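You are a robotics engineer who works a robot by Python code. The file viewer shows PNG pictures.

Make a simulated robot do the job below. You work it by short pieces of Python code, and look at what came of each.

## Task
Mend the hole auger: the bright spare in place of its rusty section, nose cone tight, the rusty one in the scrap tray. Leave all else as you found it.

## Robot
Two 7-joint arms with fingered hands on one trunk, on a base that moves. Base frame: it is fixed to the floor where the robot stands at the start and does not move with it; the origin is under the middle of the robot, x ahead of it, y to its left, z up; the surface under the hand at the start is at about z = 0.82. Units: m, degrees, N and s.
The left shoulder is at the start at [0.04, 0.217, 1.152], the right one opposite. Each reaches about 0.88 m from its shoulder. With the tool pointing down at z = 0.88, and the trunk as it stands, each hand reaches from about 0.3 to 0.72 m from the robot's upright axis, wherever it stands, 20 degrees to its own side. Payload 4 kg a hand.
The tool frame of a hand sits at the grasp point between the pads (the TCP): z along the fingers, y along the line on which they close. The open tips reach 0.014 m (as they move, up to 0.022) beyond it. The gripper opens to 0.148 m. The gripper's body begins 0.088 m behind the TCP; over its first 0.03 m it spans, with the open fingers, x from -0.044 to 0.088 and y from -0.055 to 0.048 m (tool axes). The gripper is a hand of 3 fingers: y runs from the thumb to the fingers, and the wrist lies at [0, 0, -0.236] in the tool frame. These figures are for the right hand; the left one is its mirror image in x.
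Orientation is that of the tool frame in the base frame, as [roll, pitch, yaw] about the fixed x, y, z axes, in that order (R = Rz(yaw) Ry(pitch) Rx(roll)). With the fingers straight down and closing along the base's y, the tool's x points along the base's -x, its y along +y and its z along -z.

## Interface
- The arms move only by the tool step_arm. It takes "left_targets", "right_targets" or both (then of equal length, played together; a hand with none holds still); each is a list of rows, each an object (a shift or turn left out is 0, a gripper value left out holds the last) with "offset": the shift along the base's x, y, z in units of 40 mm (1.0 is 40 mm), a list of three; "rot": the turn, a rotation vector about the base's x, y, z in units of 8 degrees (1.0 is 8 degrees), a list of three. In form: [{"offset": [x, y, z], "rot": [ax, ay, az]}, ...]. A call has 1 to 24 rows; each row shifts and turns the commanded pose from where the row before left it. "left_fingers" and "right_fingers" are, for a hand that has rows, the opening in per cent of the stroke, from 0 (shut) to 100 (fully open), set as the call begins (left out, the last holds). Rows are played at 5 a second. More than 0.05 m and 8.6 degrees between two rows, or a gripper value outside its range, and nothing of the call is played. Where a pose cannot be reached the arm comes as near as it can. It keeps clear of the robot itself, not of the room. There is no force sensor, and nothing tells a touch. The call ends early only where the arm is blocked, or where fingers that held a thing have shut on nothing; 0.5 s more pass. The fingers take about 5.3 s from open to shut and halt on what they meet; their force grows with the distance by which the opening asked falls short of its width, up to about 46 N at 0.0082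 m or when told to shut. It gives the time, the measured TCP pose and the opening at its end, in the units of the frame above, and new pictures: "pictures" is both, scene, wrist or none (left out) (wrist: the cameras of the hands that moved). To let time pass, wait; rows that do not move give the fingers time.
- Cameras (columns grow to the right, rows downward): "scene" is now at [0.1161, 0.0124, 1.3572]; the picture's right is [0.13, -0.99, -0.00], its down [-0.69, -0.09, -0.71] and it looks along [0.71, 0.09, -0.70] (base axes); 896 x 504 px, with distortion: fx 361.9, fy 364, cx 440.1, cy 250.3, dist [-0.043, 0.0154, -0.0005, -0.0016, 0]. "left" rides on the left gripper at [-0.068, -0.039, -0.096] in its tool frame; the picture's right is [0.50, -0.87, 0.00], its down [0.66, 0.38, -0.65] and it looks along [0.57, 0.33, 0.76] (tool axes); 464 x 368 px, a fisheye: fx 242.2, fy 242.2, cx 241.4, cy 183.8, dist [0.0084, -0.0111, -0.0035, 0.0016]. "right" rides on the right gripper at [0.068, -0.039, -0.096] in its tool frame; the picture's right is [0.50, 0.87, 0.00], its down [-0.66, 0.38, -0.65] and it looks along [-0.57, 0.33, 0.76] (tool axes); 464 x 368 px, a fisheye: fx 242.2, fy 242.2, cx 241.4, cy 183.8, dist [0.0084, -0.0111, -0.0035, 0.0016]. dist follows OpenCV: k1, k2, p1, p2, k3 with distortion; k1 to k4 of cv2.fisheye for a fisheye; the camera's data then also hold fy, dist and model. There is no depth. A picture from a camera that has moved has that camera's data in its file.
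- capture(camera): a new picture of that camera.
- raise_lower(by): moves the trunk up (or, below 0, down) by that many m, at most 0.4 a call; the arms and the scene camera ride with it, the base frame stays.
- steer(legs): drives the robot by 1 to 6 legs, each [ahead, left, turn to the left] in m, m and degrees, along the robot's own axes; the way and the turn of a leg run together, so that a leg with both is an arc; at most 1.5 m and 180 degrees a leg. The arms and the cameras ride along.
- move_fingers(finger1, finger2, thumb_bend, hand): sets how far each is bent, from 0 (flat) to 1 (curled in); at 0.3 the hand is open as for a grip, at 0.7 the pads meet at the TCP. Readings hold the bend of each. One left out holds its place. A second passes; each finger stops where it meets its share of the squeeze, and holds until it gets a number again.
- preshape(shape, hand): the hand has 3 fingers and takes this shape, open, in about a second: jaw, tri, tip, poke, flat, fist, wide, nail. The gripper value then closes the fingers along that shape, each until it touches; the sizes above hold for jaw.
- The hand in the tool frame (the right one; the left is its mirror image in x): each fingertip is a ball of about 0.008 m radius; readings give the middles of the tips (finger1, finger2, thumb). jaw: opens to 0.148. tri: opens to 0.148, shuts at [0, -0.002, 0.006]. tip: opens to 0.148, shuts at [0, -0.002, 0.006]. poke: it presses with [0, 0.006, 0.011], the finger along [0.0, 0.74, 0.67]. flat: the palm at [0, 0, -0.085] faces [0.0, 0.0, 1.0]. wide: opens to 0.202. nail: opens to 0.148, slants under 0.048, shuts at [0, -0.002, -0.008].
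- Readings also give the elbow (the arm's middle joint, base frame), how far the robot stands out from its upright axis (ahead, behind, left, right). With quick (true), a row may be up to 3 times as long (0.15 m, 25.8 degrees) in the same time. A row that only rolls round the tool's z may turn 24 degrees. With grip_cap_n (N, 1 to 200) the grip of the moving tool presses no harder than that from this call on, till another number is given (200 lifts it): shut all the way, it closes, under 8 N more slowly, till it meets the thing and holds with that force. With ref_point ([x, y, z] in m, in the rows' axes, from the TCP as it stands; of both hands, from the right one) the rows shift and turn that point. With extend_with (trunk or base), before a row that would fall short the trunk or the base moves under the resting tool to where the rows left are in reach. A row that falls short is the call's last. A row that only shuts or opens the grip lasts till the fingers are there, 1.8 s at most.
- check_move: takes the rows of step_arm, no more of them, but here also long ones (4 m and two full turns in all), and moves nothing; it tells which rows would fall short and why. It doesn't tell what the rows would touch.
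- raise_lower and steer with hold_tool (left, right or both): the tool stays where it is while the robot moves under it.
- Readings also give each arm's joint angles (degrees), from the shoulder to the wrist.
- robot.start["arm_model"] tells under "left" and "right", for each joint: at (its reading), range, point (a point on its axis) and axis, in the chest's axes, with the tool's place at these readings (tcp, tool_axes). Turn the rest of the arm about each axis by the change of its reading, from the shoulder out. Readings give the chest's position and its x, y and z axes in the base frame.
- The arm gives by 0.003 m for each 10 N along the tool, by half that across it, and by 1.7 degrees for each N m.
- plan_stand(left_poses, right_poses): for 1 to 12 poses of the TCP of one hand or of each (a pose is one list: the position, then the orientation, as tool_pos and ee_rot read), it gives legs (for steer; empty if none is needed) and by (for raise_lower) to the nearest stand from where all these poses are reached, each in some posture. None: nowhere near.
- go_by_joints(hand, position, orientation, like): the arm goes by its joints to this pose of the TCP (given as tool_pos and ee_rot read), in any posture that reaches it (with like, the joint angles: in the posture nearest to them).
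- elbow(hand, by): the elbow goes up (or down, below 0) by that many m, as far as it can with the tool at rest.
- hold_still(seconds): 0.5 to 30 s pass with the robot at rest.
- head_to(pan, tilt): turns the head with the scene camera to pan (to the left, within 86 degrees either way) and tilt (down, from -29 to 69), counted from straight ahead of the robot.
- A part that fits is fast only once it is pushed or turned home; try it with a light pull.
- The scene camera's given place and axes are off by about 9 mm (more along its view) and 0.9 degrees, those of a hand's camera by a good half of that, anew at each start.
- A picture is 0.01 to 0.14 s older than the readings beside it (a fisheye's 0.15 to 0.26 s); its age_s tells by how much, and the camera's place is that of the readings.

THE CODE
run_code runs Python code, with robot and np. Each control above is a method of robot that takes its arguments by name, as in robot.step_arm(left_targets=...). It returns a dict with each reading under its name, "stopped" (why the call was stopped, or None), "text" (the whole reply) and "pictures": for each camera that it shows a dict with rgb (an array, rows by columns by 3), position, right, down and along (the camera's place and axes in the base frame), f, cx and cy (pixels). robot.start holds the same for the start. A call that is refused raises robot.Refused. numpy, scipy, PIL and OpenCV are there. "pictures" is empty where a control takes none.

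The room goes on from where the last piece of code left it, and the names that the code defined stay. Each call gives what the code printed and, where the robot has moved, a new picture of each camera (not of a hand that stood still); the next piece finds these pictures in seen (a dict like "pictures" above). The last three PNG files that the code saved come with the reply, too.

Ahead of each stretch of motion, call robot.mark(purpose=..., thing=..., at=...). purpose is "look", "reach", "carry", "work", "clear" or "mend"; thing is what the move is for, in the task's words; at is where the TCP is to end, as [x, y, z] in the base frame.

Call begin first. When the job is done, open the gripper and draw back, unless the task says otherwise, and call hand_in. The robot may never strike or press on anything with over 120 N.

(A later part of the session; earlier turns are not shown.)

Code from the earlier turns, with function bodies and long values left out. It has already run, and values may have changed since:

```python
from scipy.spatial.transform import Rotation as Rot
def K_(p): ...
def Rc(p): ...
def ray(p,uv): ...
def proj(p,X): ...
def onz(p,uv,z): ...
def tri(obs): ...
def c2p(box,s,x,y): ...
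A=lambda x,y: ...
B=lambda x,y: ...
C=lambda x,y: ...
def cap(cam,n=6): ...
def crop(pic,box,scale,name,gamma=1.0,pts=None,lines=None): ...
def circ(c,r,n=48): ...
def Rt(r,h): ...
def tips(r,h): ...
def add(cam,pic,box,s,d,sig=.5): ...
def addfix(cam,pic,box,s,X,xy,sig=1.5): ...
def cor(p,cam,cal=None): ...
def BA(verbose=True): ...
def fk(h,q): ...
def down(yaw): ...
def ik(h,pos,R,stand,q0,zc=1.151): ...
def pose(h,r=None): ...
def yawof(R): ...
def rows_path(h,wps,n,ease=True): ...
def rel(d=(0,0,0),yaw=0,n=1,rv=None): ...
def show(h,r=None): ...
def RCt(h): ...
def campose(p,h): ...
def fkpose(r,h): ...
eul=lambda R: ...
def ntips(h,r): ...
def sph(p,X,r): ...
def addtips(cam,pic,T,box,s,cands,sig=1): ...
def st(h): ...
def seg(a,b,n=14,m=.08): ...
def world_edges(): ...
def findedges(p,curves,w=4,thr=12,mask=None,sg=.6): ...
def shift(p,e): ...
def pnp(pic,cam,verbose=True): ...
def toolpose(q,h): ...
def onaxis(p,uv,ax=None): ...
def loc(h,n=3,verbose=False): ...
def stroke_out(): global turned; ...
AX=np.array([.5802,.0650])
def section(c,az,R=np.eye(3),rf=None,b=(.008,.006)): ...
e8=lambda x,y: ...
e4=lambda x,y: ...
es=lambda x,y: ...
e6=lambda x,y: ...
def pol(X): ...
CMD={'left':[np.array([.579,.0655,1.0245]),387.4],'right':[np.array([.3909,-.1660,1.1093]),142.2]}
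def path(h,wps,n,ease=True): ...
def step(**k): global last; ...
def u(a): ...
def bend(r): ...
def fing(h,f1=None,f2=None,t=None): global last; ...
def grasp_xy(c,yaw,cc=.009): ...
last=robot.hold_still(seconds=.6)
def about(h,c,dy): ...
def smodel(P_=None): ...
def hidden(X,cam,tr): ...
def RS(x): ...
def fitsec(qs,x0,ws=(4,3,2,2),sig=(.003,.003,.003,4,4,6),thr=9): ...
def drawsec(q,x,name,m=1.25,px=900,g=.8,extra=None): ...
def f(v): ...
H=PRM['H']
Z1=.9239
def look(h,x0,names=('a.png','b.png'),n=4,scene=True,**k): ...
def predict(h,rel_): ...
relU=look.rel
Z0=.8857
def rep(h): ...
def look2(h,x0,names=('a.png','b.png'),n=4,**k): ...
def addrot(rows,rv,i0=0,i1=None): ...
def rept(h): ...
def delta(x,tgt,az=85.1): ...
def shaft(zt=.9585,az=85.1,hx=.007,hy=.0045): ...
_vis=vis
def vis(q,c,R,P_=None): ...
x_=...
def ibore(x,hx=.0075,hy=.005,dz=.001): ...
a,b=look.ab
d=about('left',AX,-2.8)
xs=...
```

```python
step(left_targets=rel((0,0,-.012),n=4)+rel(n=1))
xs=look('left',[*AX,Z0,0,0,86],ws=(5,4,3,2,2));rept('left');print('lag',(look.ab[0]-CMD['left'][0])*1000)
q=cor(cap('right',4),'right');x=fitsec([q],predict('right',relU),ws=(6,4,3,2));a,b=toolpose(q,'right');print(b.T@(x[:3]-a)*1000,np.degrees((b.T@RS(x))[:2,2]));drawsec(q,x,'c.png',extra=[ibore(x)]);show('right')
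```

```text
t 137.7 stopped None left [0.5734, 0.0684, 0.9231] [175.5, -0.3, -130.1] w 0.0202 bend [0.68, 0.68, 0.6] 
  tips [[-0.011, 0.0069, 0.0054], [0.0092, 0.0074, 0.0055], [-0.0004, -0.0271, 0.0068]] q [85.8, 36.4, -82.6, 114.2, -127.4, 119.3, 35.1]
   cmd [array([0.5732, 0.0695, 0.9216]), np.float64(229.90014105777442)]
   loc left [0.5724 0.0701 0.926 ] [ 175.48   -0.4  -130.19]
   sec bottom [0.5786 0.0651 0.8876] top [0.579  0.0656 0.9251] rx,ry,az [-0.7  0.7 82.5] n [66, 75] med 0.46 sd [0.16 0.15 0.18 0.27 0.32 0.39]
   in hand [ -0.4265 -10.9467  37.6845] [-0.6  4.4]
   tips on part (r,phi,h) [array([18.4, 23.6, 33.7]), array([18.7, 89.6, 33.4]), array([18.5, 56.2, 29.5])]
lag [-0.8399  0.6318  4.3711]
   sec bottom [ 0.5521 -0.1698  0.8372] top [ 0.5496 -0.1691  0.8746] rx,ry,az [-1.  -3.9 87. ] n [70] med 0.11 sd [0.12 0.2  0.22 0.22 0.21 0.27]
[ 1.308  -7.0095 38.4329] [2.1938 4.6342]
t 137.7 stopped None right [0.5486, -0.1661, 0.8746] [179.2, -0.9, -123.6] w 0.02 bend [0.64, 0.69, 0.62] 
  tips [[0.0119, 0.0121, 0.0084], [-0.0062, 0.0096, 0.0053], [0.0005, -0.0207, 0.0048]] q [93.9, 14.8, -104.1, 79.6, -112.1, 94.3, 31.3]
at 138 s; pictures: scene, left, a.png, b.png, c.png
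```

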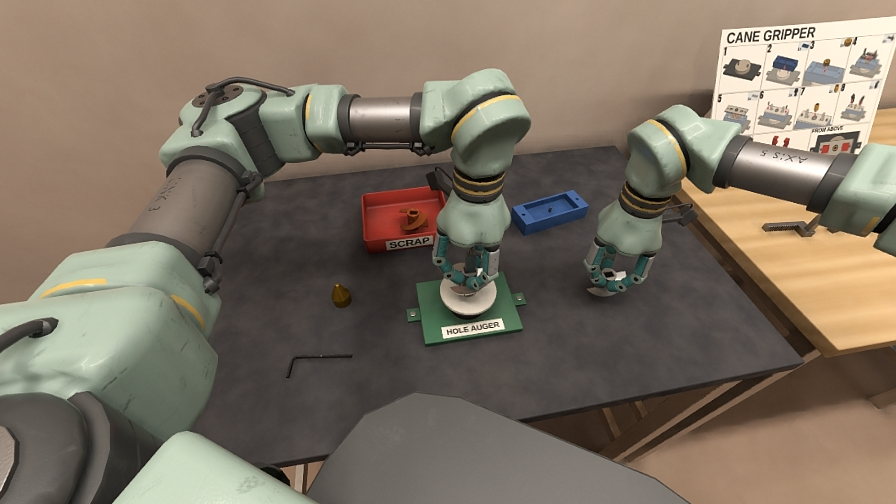

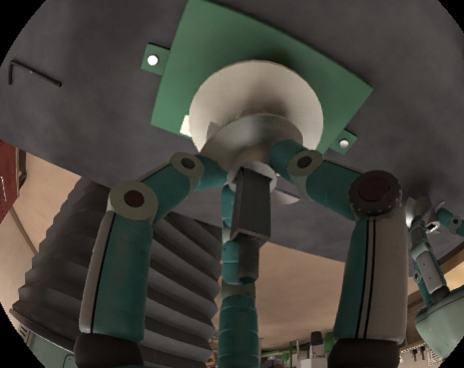

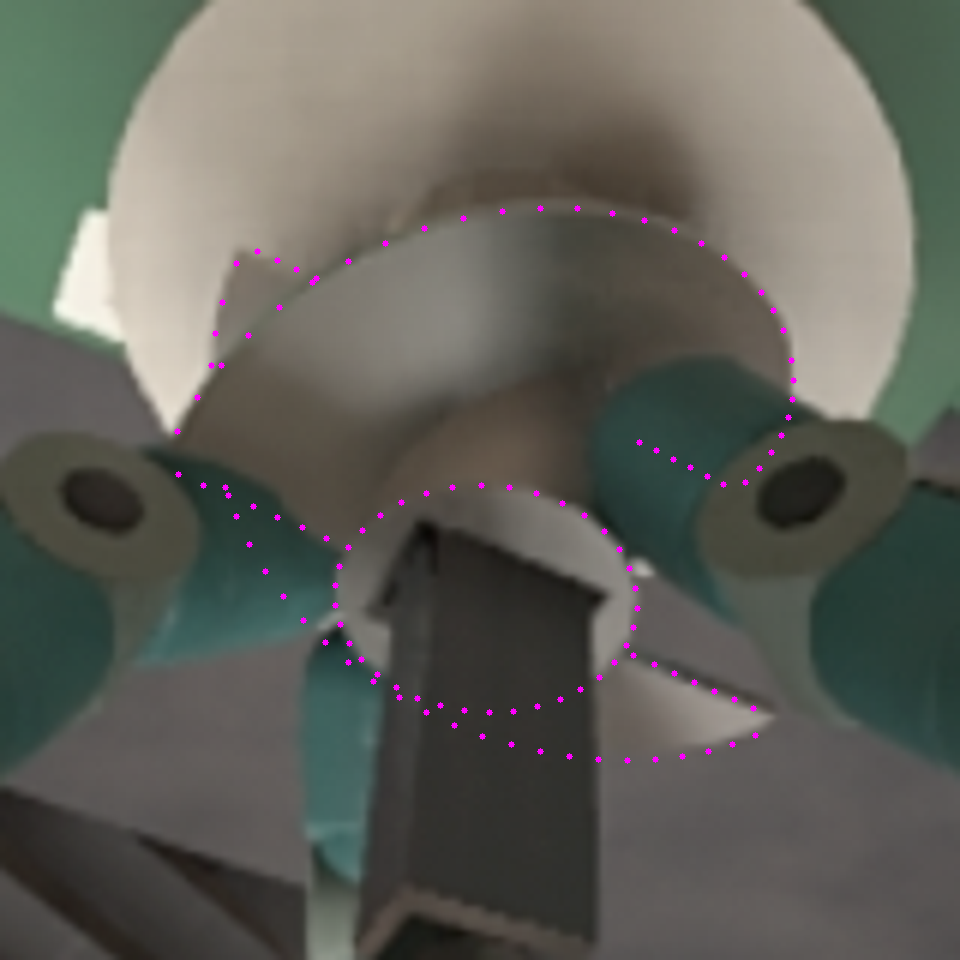

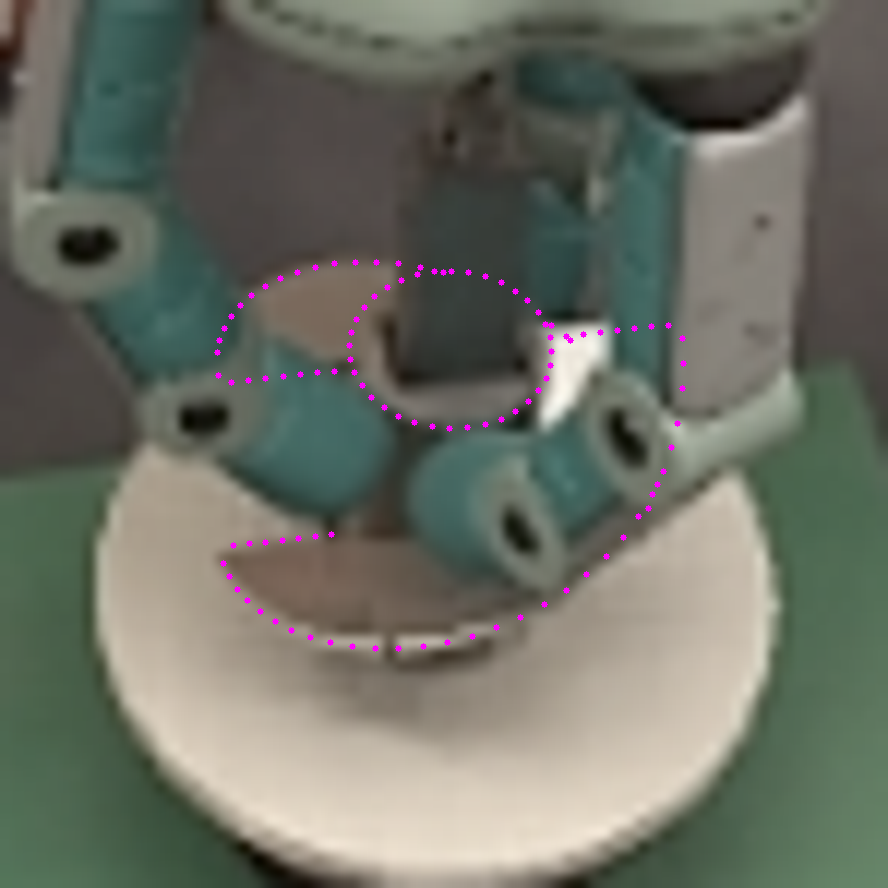

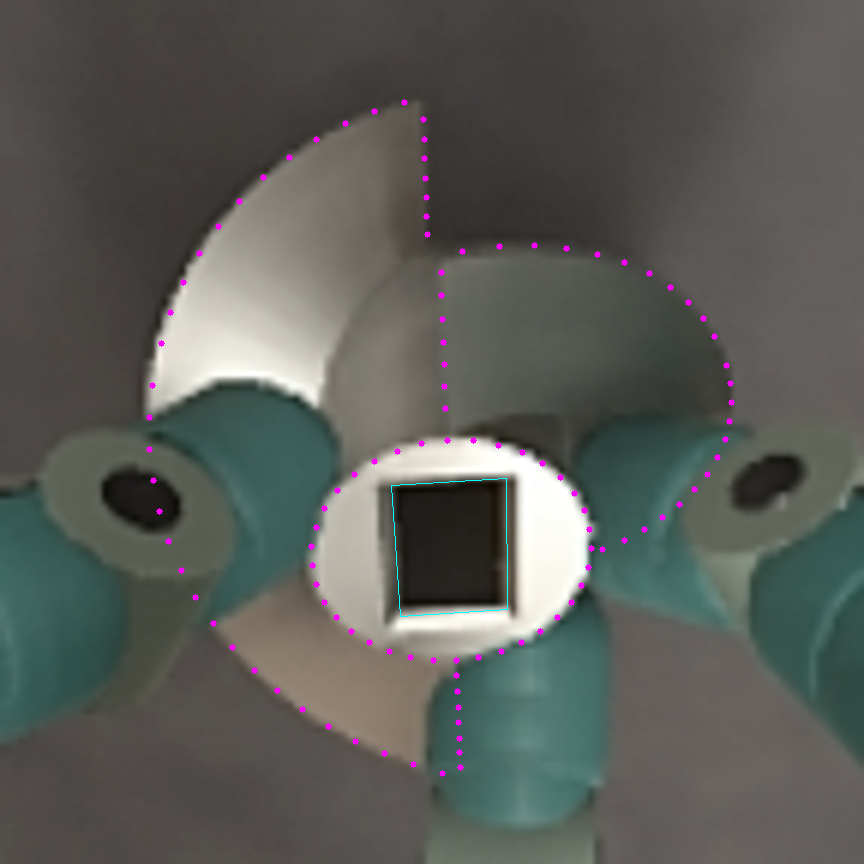

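```python
relU2=(b.T@(x[:3]-a),b.T@RS(x));xU2=x.copy();abU=(a,b)
robot.mark(purpose='clear',thing='bright spare',at=[.570,.072,.955])
fing('left',None,None,.037)
d=-.0032*u(320)+about('left',AX,4)
step(left_targets=rel((d[0],d[1],.005),yaw=4,n=2)+rel((0,0,.028),n=3)+rel(n=2))
xs=look('left',[*AX,Z0,0,0,86],ws=(5,4,3,2,2),n=6);fitsec([look.qs],xs,sig=(.0003,.0003,.003,.3,.3,6))
```

```text
t 138.7 stopped None left [0.5723, 0.0698, 0.9241] [175.4, -0.2, -130.1] w 0.0303 bend [0.68, 0.68, 0.53] 
  tips [[-0.01, 0.0054, 0.0064], [0.0108, 0.0055, 0.0059], [-0.0001, -0.0388, 0.0049]] q [85.8, 36.4, -82.6, 114.2, -127.3, 119.4, 35.1]
t 140.2 stopped None left [0.5706, 0.0701, 0.9556] [175.7, 0.0, -126.0] w 0.0302 bend [0.68, 0.68, 0.53] 
  tips [[-0.01, 0.0056, 0.0058], [0.0096, 0.0059, 0.0057], [-0.0001, -0.0378, 0.0056]] q [89.1, 36.3, -80.8, 114.6, -125.4, 122.6, 38.4]
   cmd [array([0.5705, 0.071 , 0.9546]), np.float64(233.90014105777442)]
   loc left [0.5705 0.0713 0.9547] [ 175.63   -0.11 -125.95]
   sec bottom [0.5805 0.0649 0.8849] top [0.5803 0.0647 0.9224] rx,ry,az [ 0.4 -0.3 84.8] n [94, 68] med 0.39 sd [0.15 0.11 0.15 0.21 0.24 0.32]
   in hand [ -0.881  -17.1169  68.6261] [0.5 4.4]
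   sec bottom [0.5804 0.0642 0.8849] top [0.5801 0.0639 0.9224] rx,ry,az [ 0.5 -0.4 83.5] n [68] med 0.32 sd [0.34 0.3  0.78 0.32 0.37 1.26]
at 140 s; pictures: scene, left, a.png, b.png
```

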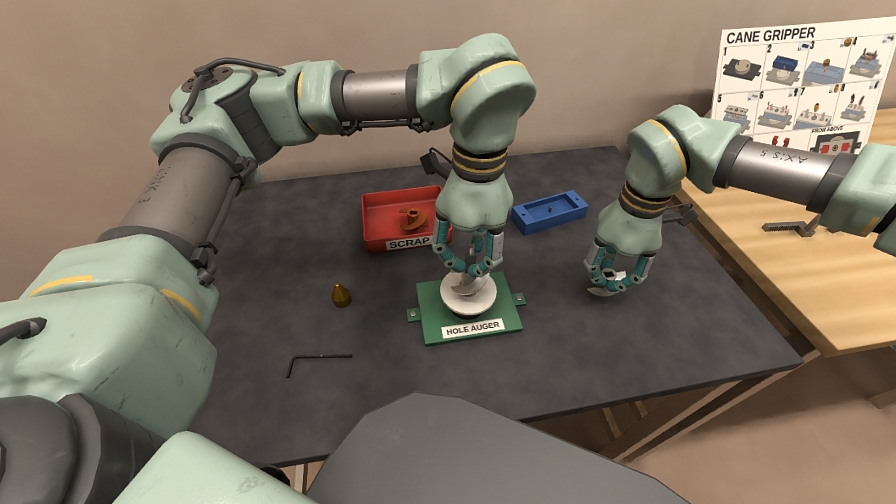

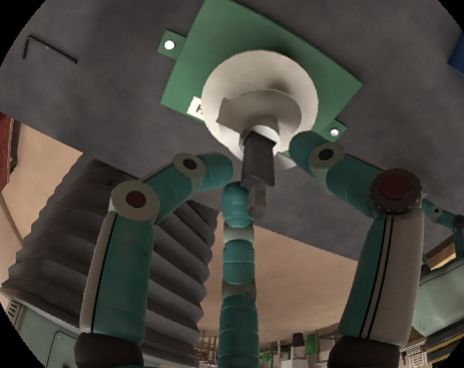

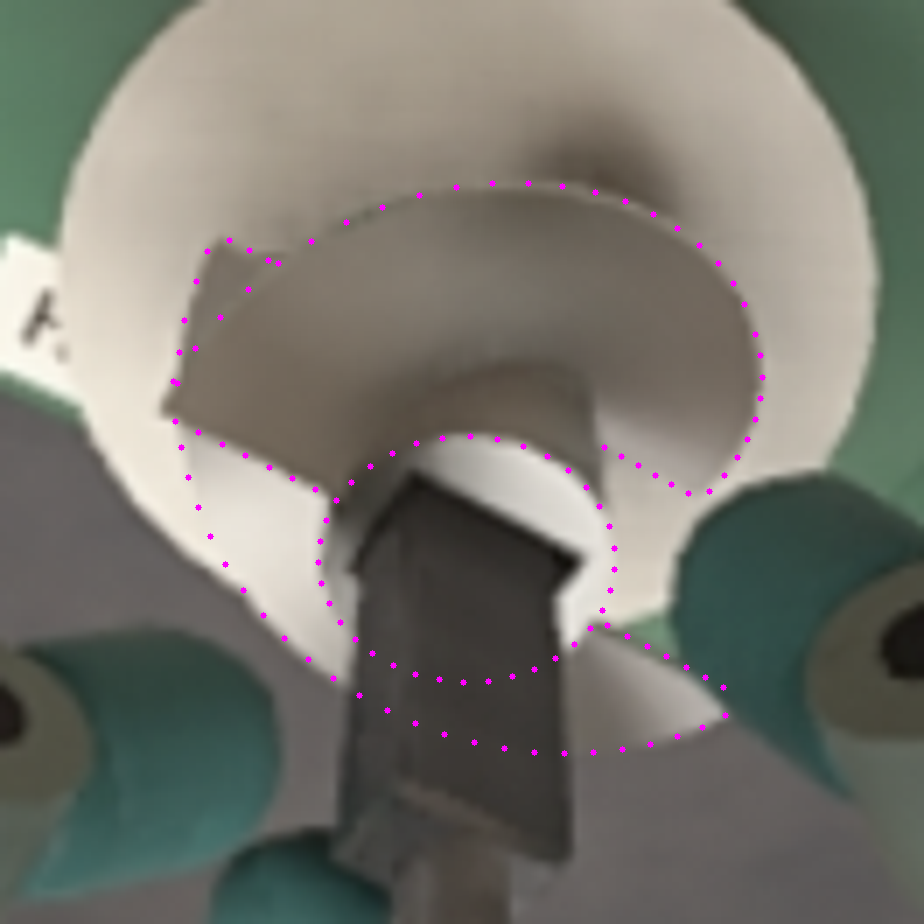

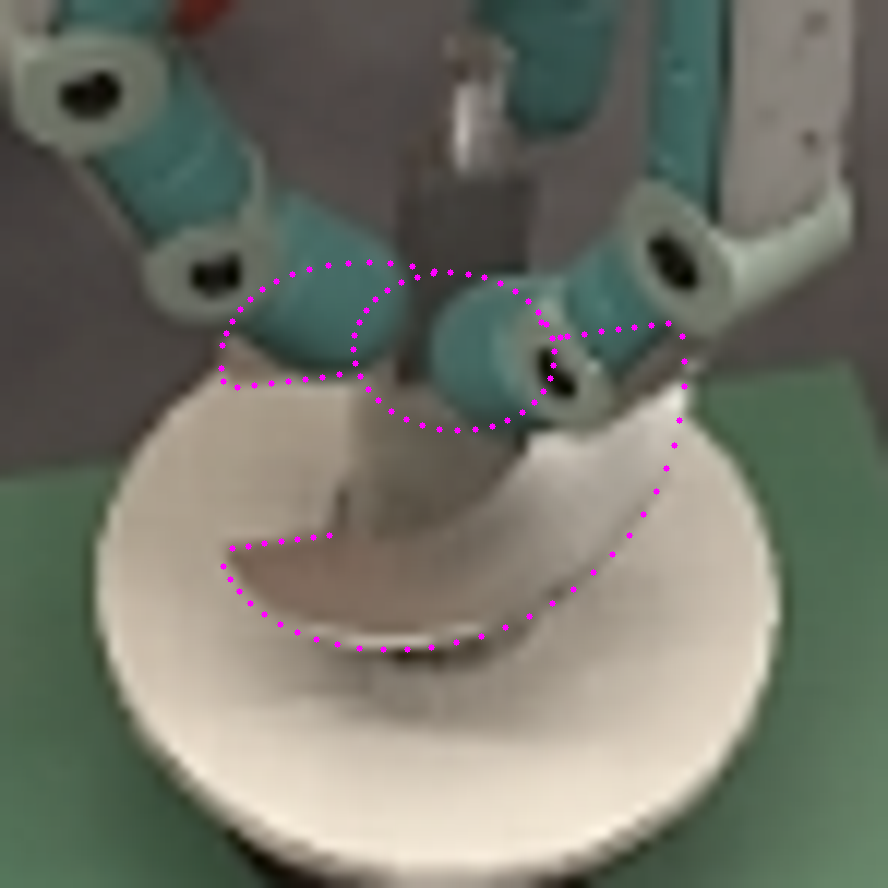

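```python
Rl=look.ab[1];rvL=(Rot.from_matrix(down(yawof(Rl)))*Rot.from_matrix(Rl).inv()).as_rotvec(degrees=True);print(rvL)
def path6(h,wps,n,rv,f0=0,f1=1):
    """path() plus a tilt rv (given in the start's heading) blended in"""
    rows=path(h,wps,n);yaw=np.r_[0,np.cumsum([r_['rot'][2]*8 for r_ in rows])];w=np.clip((np.linspace(0,1,n+1)-f0)/(f1-f0),0,1)
    Rs=[Rot.from_euler('z',y_,degrees=True)*Rot.from_rotvec(np.array(rv)*w_,degrees=True) for y_,w_ in zip(yaw,w)]
    for i,r_ in enumerate(rows): r_['rot']=((Rs[i+1]*Rs[i].inv()).as_rotvec(degrees=True)/8).tolist()
    return rows
y=CMD['left'][1]
lr=path6('left',[(.17,(.571,.073,.999),y+3),(.45,(.615,.18,.995),y+33),(.78,(.65,.27,.89),297.4),(1,(.65,.27,.8368),297.4)],22,rvL,.15,.7)+rel(n=2)
rr=rel(n=5)+path6('right',[(.45,(.562,-.085,1.005),236),(.8,(.577,.04,1.028),236),(1,(.5805,.0691,1.0226),236)],17,(.9,3.6,-1.8))+rel(n=2)
c=robot.check_move(left_targets=lr,right_targets=rr)['text'];print(c)
if c.startswith('every row'):
    robot.mark(purpose='carry',thing='upper bright section',at=[.579,.070,.962])
    step(left_targets=lr,right_targets=rr,left_fingers=35)
    xu=look('right',predict('right',relU),ws=(8,6,4,3,2,2),n=6);rept('right');fitsec([look.q],xu)
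    drawsec(look.q,xu,'a.png',m=1.8,extra=[ibore(xu)]+shaft()[2:]);drawsec(look.qs,xu,'b.png',m=1.8,extra=[ibore(xu)]+shaft()[2:])
```

```text
[-2.4748 -3.6051  0.0043]
every row is in reach
left fingertips at the last pose, as now bent (base frame): [[0.64, 0.275, 0.831], [0.649, 0.257, 0.831], [0.683, 0.286, 0.832]]
right fingertips at the last pose, as now bent (base frame): [[0.561, 0.067, 1.016], [0.575, 0.08, 1.018], [0.595, 0.058, 1.017]]
t 145.1 stopped None left [0.651, 0.2682, 0.8358] [180.0, 0.0, -62.3] w 0.0509 bend [0.56, 0.56, 0.56] 
  tips [[-0.0297, 0.0168, 0.0055], [0.0294, 0.0168, 0.0056], [0.0005, -0.0337, 0.0054]] q [62.3, 71.3, -72.7, 125.5, -136.1, 106.0, 84.7]
   cmd [array([0.65  , 0.27  , 0.8368]), np.float64(297.4041136821452)]
t 145.1 stopped None right [0.5787, 0.0695, 1.0243] [175.8, -2.1, -125.7] w 0.02 bend [0.64, 0.69, 0.62] 
  tips [[0.0119, 0.0121, 0.0084], [-0.0062, 0.0096, 0.0053], [0.0005, -0.0207, 0.0048]] q [108.8, -11.6, -95.4, 71.1, -101.5, 109.8, 44.0]
   cmd [array([0.5805, 0.0691, 1.0226]), np.float64(234.2)]
   loc right [0.5788 0.0705 1.0235] [ 176.     -2.18 -125.66]
   sec bottom [0.5796 0.0636 0.986 ] top [0.5805 0.0647 1.0234] rx,ry,az [-1.8  1.5 78.5] n [83, 72] med 0.35 sd [0.14 0.16 0.14 0.27 0.26 0.37]
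   in hand [ 3.761  -7.2734 37.2546] [-0.1  3.8]
   tips on part (r,phi,h) [array([19.2, 91. , 30.1]), array([17.7, 31.8, 33. ]), array([15.9, 77.4, 31.5])]
   sec bottom [0.5799 0.0635 0.9858] top [0.5804 0.065  1.0233] rx,ry,az [-2.2  0.7 77.8] n [81] med 0.26 sd [0.21 0.26 0.32 0.32 0.41 0.39]
at 145 s; pictures: scene, right, left, a.png, b.png
```

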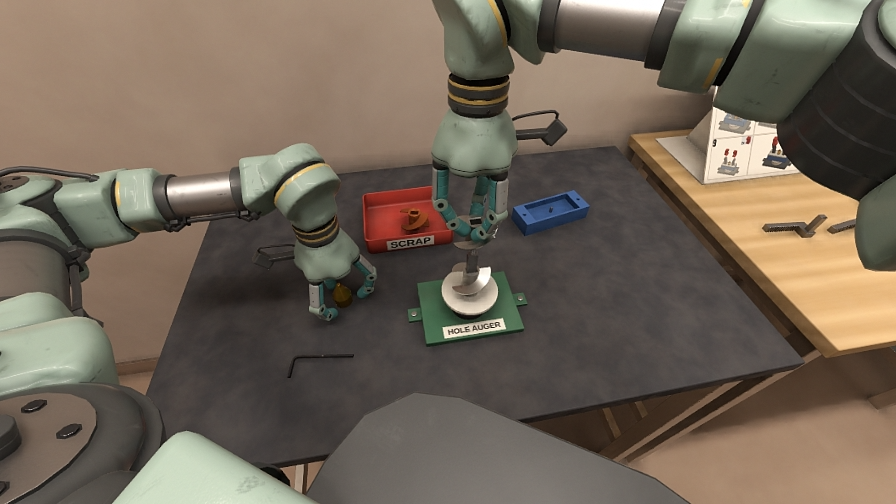

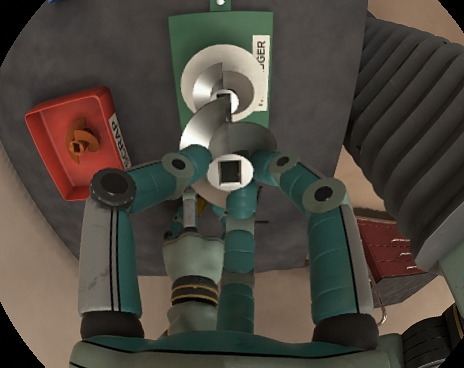

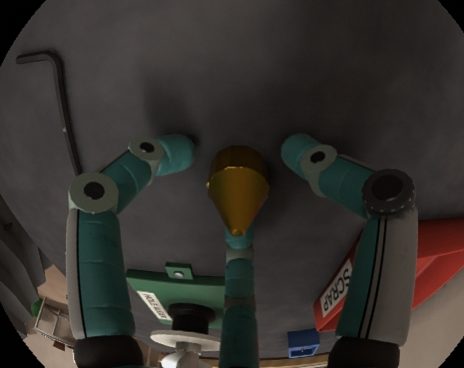

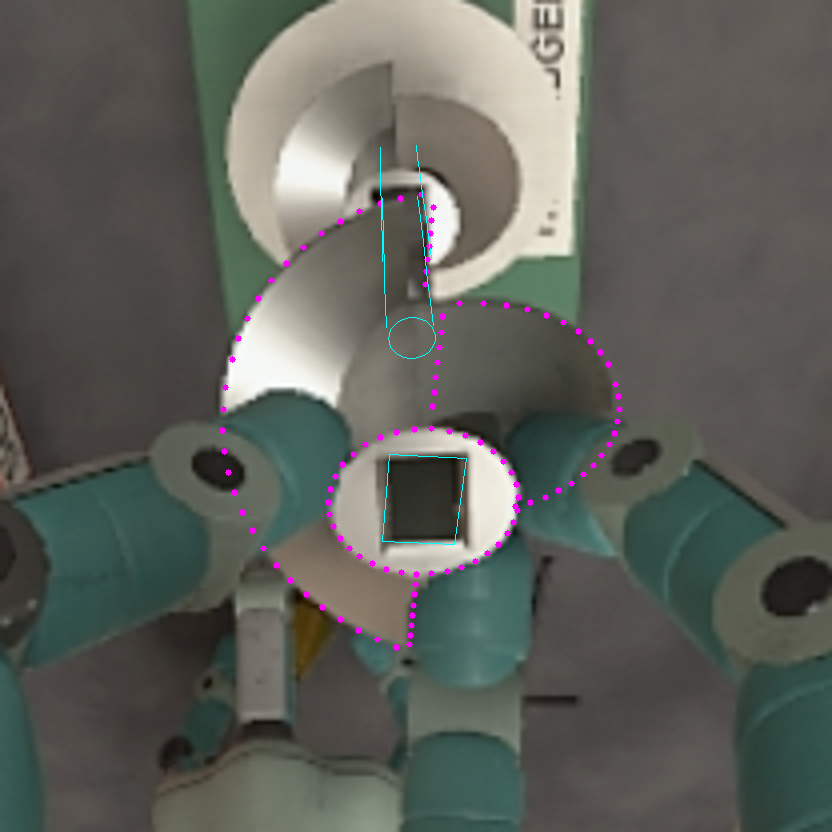

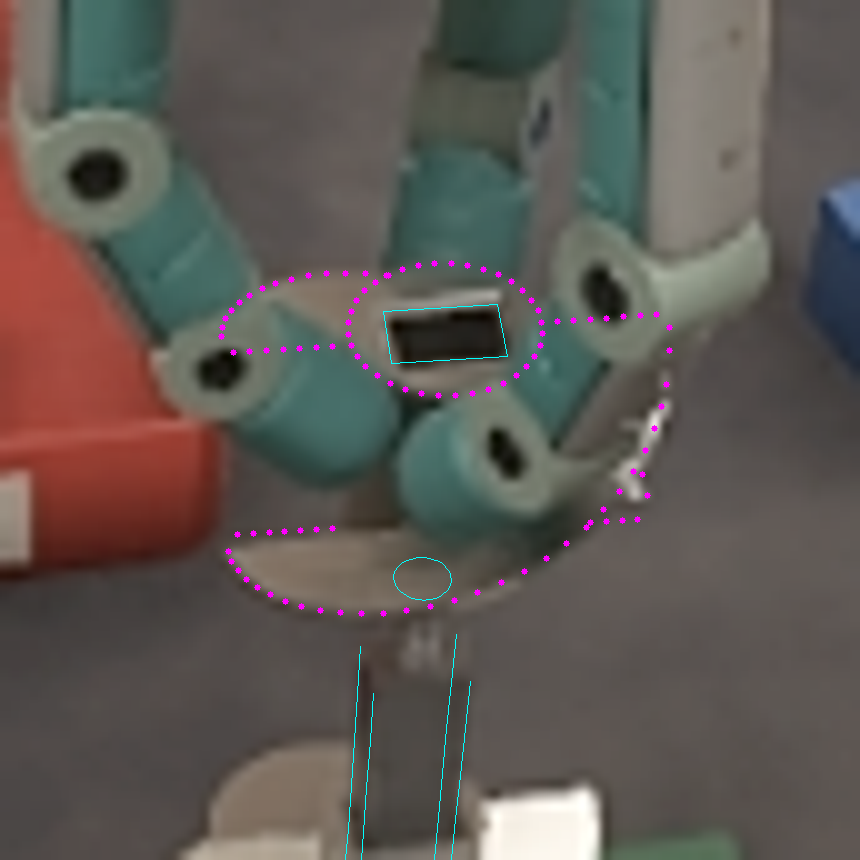

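```python
def frompose(ab,rel_):
    a,b=ab;R=b@rel_[1];z=R[:,2];return np.array([*(a+b@rel_[0]),np.degrees(-z[1]),np.degrees(z[0]),yawof(R)])
print(frompose(look.ab,relU2),frompose(look.ab,relU))
xu=fitsec([look.q,look.qs],frompose(look.ab,relU2),ws=(2,2,1.5))
drawsec(look.q,xu,'a.png',m=1.8,extra=[ibore(xu)]+shaft()[2:]);drawsec(look.qs,xu,'b.png',m=1.8,extra=[ibore(xu)]+shaft()[2:])
```

```text
[ 0.5807  0.0657  0.9847 -0.3611 -0.5315 84.9316] [ 0.5803  0.0647  0.986  -0.2335  0.2132 84.8235]
   sec bottom [0.5805 0.0644 0.986 ] top [0.5804 0.065  1.0235] rx,ry,az [-0.9 -0.2 85.2] n [67, 71] med 0.35 sd [0.13 0.18 0.17 0.25 0.25 0.32]
at 145 s; pictures: a.png, b.png
```

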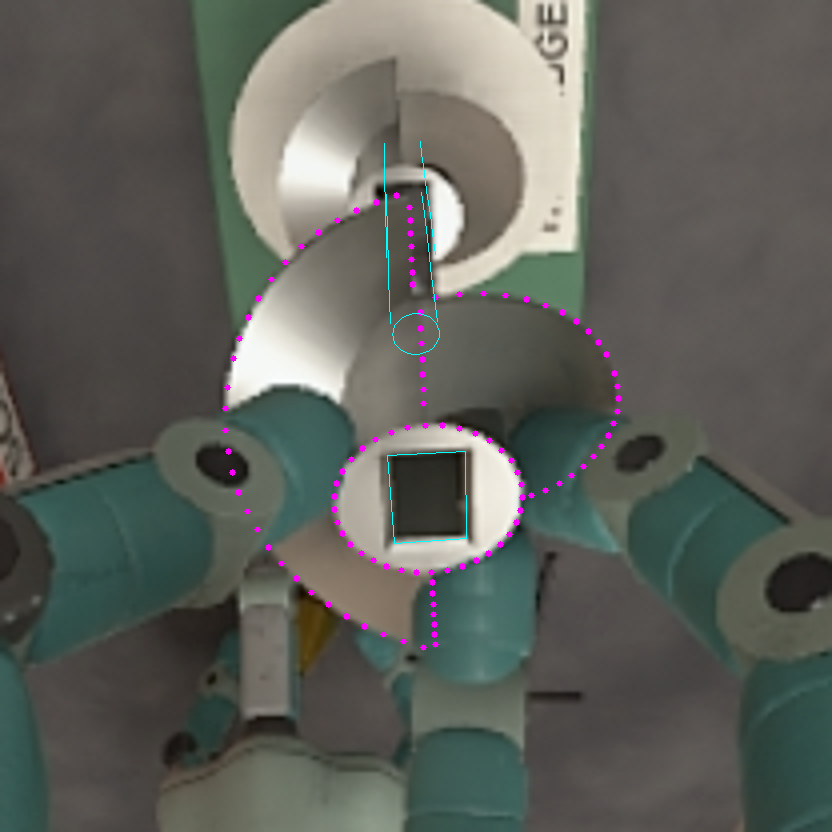

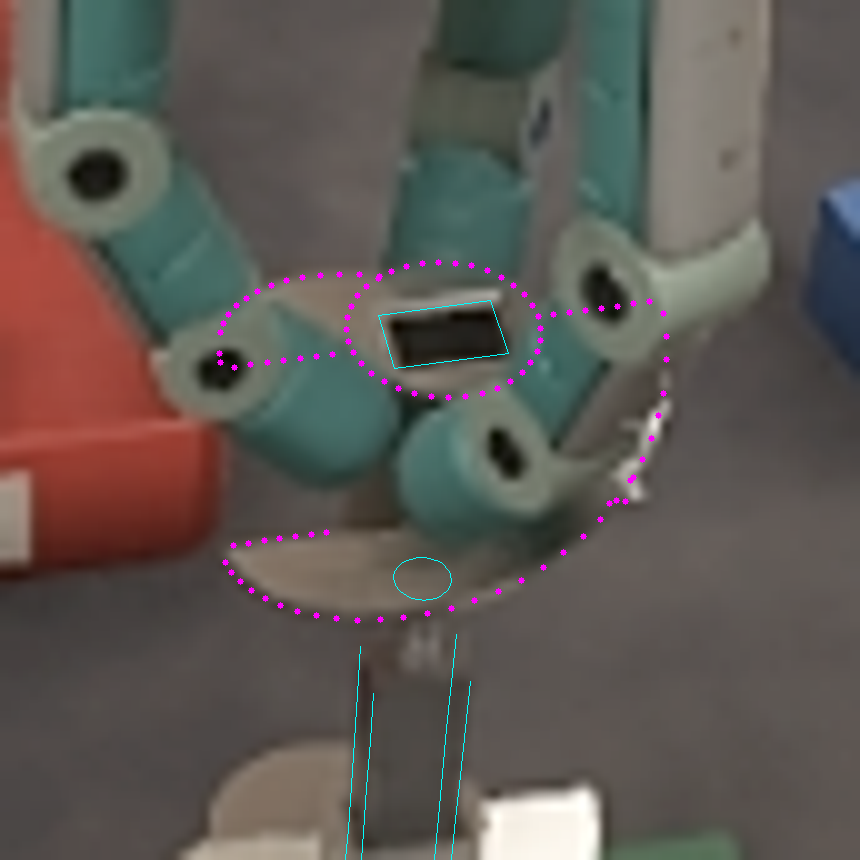

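```python
a,b=look.ab;relU3=(b.T@(xu[:3]-a),b.T@RS(xu))
def lookU():
    q,a,b=loc('right',4);x=look('right',frompose((a,b),relU3),ws=(2.5,2,1.5))
    drawsec(look.q,x,'a.png',m=1.8,extra=[ibore(x)]);print('   lag',(np.array(last['right_tool_pos'])-CMD['right'][0])*1000);return x
step(right_targets=rel((0,0,-.022),n=5)+rel(n=1));xu=lookU()
e=AX-xu[:2]
if np.linalg.norm(e)<.0025 and last['right_tool_pos'][2]<1.005:
    e=e*.7
    step(right_targets=rel((e[0],e[1],-.003),n=1)+rel((0,0,-.013),n=4)+rel(n=1));xu=lookU()
```

```text
t 146.5 stopped None right [0.5789, 0.0683, 1.0019] [175.8, -2.1, -125.7] w 0.02 bend [0.64, 0.69, 0.62] 
  tips [[0.0119, 0.0121, 0.0084], [-0.0062, 0.0096, 0.0053], [0.0005, -0.0207, 0.0048]] q [106.4, -11.5, -96.2, 72.4, -102.6, 107.6, 45.9]
   cmd [array([0.5805, 0.0691, 1.0006]), np.float64(234.2)]
   loc right [0.579  0.073  1.0035] [ 176.29   -2.82 -125.61]
   loc right [0.579  0.073  1.0036] [ 176.29   -2.81 -125.61]
   sec bottom [0.5807 0.0668 0.9657] top [0.5805 0.0678 1.0031] rx,ry,az [-1.7 -0.4 85.3] n [68, 74] med 0.42 sd [0.14 0.19 0.17 0.24 0.27 0.29]
   in hand [ 2.1853 -7.5075 37.6495] [1.7 5. ]
   lag [-1.6 -0.8  1.3]
t 147.8 stopped None right [0.5788, 0.0684, 0.9857] [175.9, -2.0, -125.6] w 0.0201 bend [0.64, 0.69, 0.62] 
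  tips [[0.0119, 0.0121, 0.0084], [-0.0062, 0.0096, 0.0053], [0.0005, -0.0207, 0.0048]] q [104.7, -11.2, -96.8, 73.5, -103.3, 106.1, 47.3]
   cmd [array([0.5801, 0.0679, 0.9846]), np.float64(234.2)]
   loc right [0.5784 0.071  0.9872] [ 176.02   -2.66 -125.65]
   loc right [0.5784 0.0709 0.9872] [ 176.02   -2.65 -125.65]
   sec bottom [0.5801 0.0657 0.9485] top [0.5798 0.0663 0.986 ] rx,ry,az [-1.  -0.5 85.3] n [70, 76] med 0.38 sd [0.13 0.2  0.16 0.3  0.24 0.29]
   in hand [ 1.4173 -7.1653 38.4284] [2.2 5. ]
   lag [-1.335   0.5345  1.1   ]
at 148 s; pictures: scene, right, b.png, a.png
```

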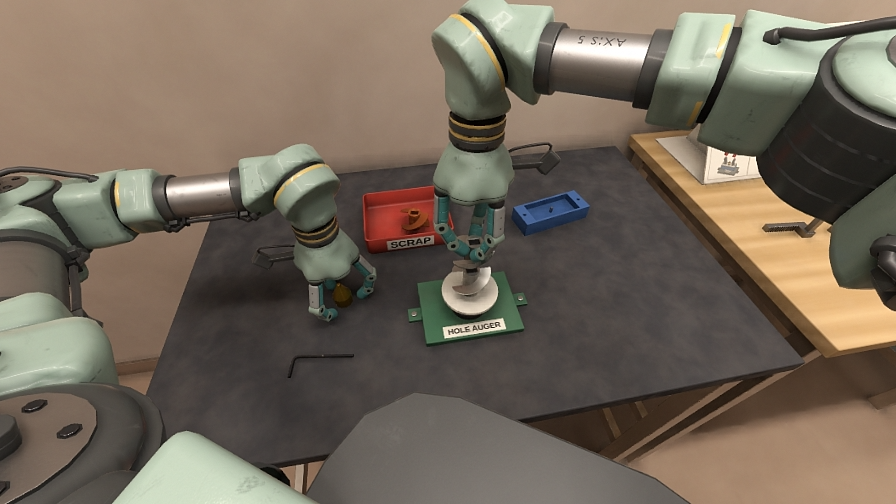

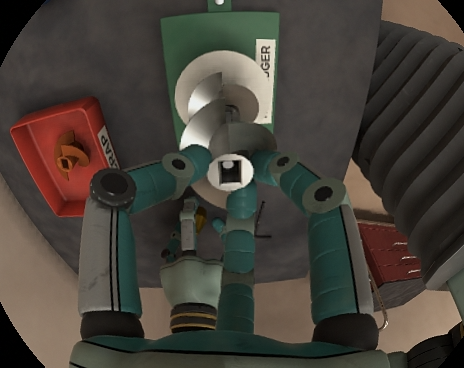

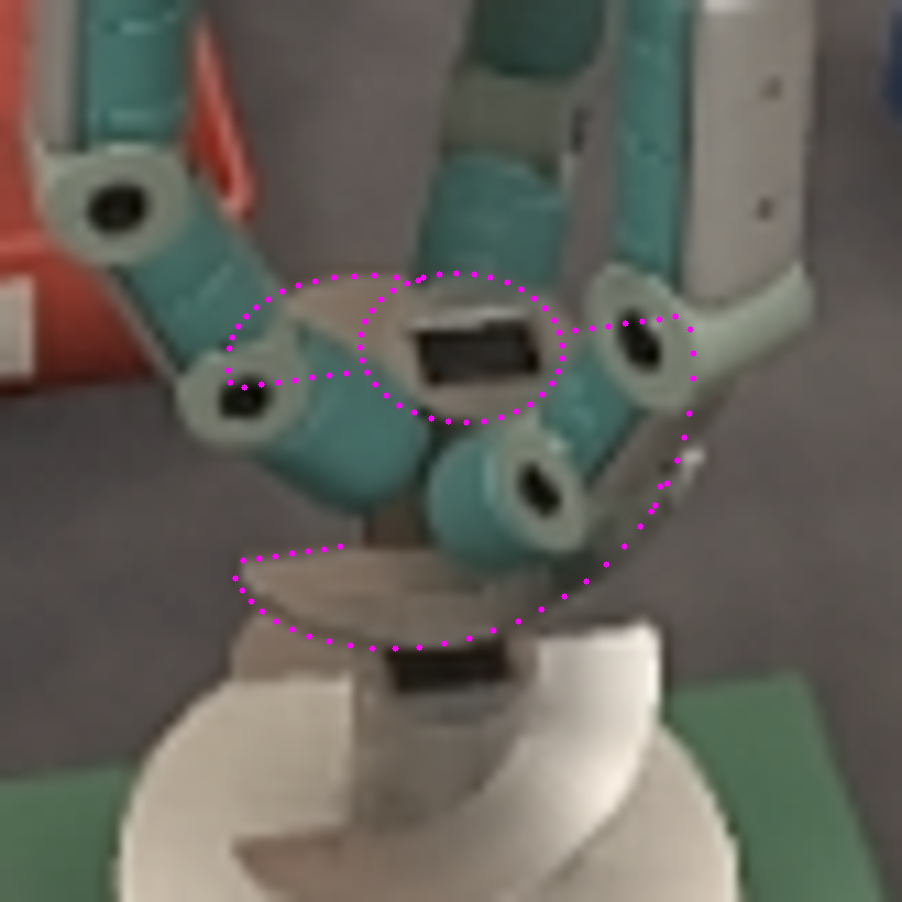

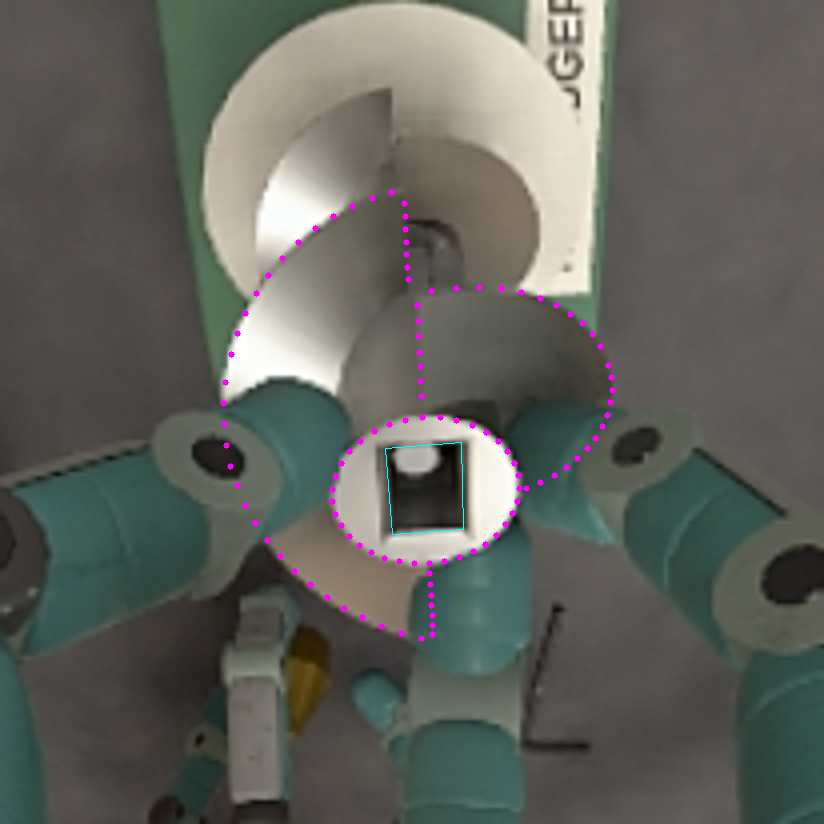

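```python
step(right_targets=rel((0,.0003,-.018),n=3)+rel((0,0,-.0086),n=3)+rel(n=1));xu=lookU()
if last['right_tool_pos'][2]<.9635:
    robot.mark(purpose='clear',thing='upper bright section',at=[.574,.072,1.0])
    fing('right',.021,.019,.033)
    xu=look('right',[*AX,Z1,0,0,85],ws=(4,3,2,2));rept('right')
```

```text
t 149.2 stopped None right [0.5778, 0.0693, 0.961] [176.0, -2.0, -125.6] w 0.0201 bend [0.65, 0.69, 0.62] 
  tips [[0.0119, 0.0121, 0.0084], [-0.0047, 0.009, 0.0056], [0.0005, -0.0207, 0.0048]] q [102.2, -11.2, -97.8, 74.3, -104.6, 103.9, 49.1]
   cmd [array([0.5801, 0.0682, 0.958 ]), np.float64(234.2)]
   loc right [0.5783 0.0712 0.9607] [ 176.26   -2.78 -125.66]
   loc right [0.5783 0.0712 0.9607] [ 176.26   -2.79 -125.66]
   sec bottom [0.5801 0.0645 0.9222] top [0.5798 0.0666 0.9596] rx,ry,az [-3.2 -0.5 77.8] n [67, 79] med 0.33 sd [0.18 0.17 0.17 0.23 0.31 0.39]
   in hand [ 2.5021 -7.9265 38.235 ] [0.5 6. ]
   lag [-2.335   1.1345  3.    ]
t 150.6 stopped None right [0.5781, 0.0709, 0.9634] [175.6, -2.1, -125.7] w 0.0315 bend [0.63, 0.64, 0.56] 
  tips [[0.013, 0.0118, 0.0104], [-0.0131, 0.0139, 0.0063], [-0.0003, -0.0319, 0.0048]] q [102.2, -11.4, -97.9, 74.1, -104.4, 104.1, 48.9]
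   loc right [0.5775 0.0728 0.9605] [ 176.05   -2.97 -125.58]
   sec bottom [0.5806 0.0656 0.923 ] top [0.5806 0.0664 0.9605] rx,ry,az [-1.2  0.1 89.7] n [84, 88] med 0.37 sd [0.12 0.19 0.18 0.22 0.23 0.27]
   in hand [ 2.1639 -9.2526 37.1381] [1.9 4.6]
   tips on part (r,phi,h) [array([21.3, 82.4, 28.7]), array([26.3, 16.3, 32.1]), array([25.4, 62.6, 30.3])]
at 151 s; pictures: scene, right, a.png, b.png
```

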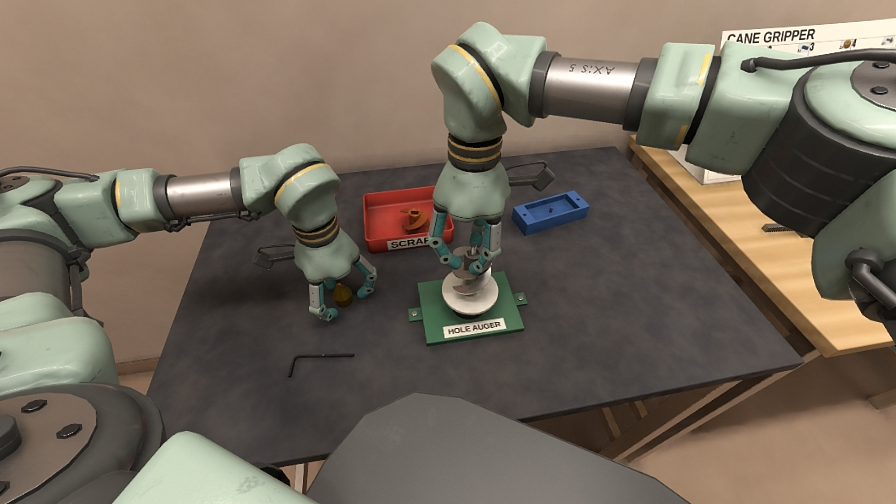

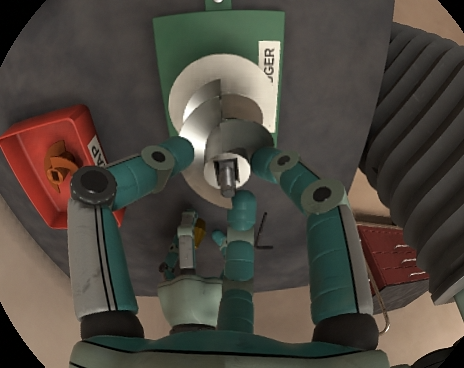

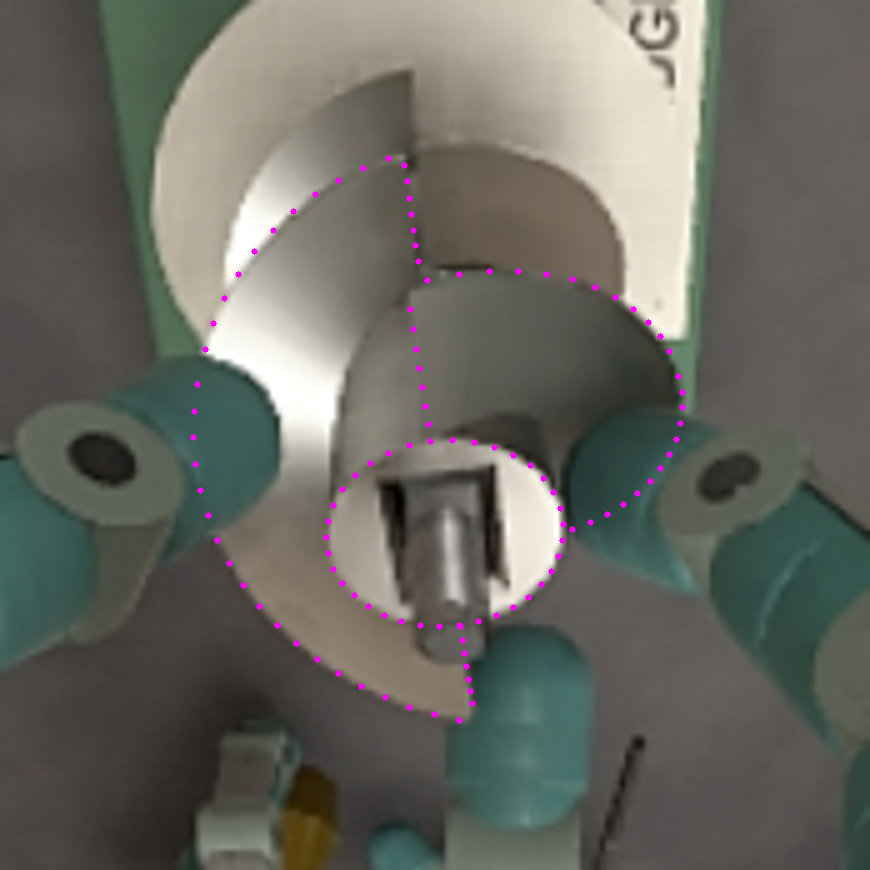

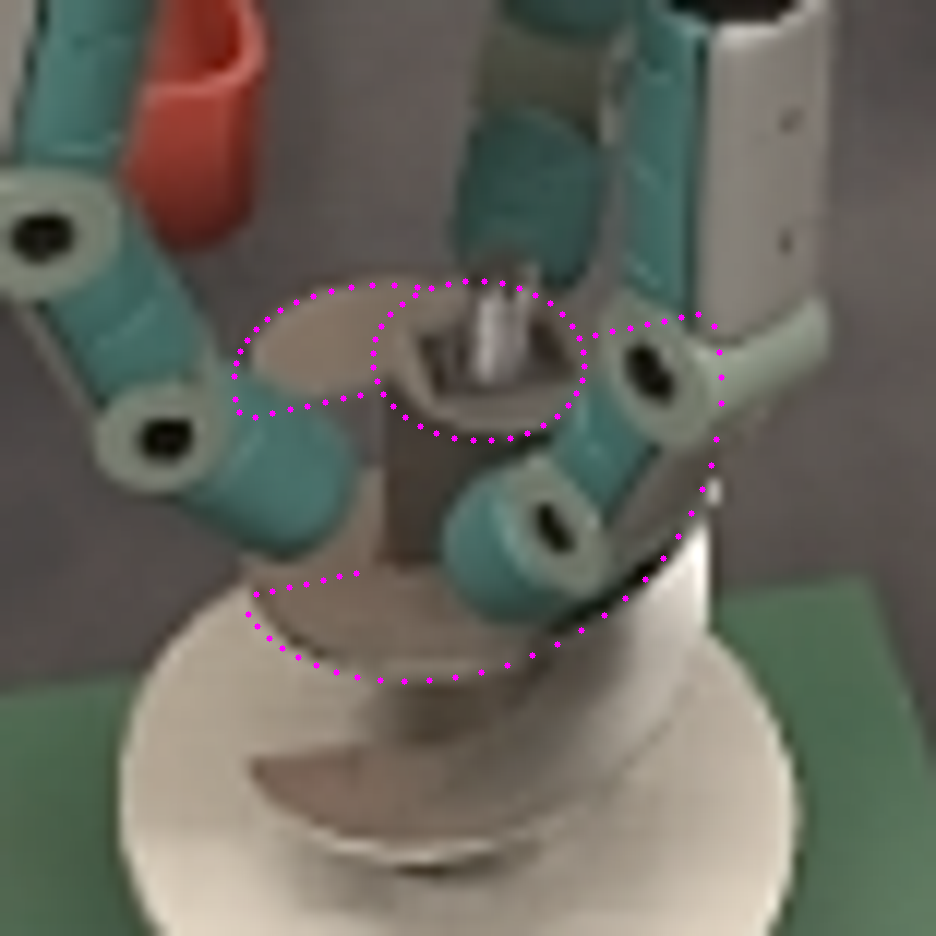

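```python
d=about('right',AX,7)
step(right_targets=rel((d[0]*.3,d[1]*.3,.005),yaw=2,n=1)+rel((d[0]*.7,d[1]*.7,.007),yaw=5,n=2)+rel((0,0,.035),n=4)+rel(n=1),left_targets=rel(n=8),left_fingers=0,grip_cap_n=25)
xu=look('right',[*AX,Z1,0,0,88],ws=(4,3,2,2));fitsec([look.qs],xu,sig=(.0003,.0003,.003,.3,.3,6))
Lc=cap('left',6);crop(Lc,(135,45,345,265),5,'c.png',.75)
```

```text
t 152.8 stopped None left [0.6494, 0.2691, 0.8349] [180.0, 0.0, -62.3] w 0.0257 bend [0.64, 0.63, 0.63] 
  tips [[-0.0177, 0.0095, 0.0058], [0.0174, 0.0115, 0.006], [0.0002, -0.0198, 0.0061]] q [62.2, 71.4, -72.7, 125.5, -136.1, 105.9, 84.8]
   cmd [array([0.65  , 0.27  , 0.8368]), np.float64(297.4041136821452)]
t 152.8 stopped None right [0.5789, 0.0682, 1.0054] [175.6, -2.1, -118.8] w 0.0325 bend [0.63, 0.64, 0.56] 
  tips [[0.0184, 0.0102, 0.0063], [-0.0174, 0.0091, 0.0054], [-0.0008, -0.0334, 0.0063]] q [106.8, -11.7, -95.9, 72.0, -103.0, 108.8, 38.4]
   cmd [array([0.5797, 0.0681, 1.005 ]), np.float64(241.2)]
   loc right [0.5784 0.0713 1.006 ] [ 175.95   -2.51 -118.75]
   sec bottom [0.58   0.0647 0.9249] top [0.5801 0.0654 0.9624] rx,ry,az [-1.   0.2 83.1] n [102, 96] med 0.26 sd [0.14 0.16 0.14 0.25 0.24 0.21]
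   in hand [  1.4649 -10.3403  80.7212] [1.5 4.4]
   sec bottom [0.58   0.0646 0.9247] top [0.58   0.0646 0.9622] rx,ry,az [ 0.1  0.1 84.1] n [96] med 0.21 sd [0.3  0.27 0.42 0.52 0.26 0.69]
at 153 s; pictures: scene, right, left, a.png, b.png, c.png
```

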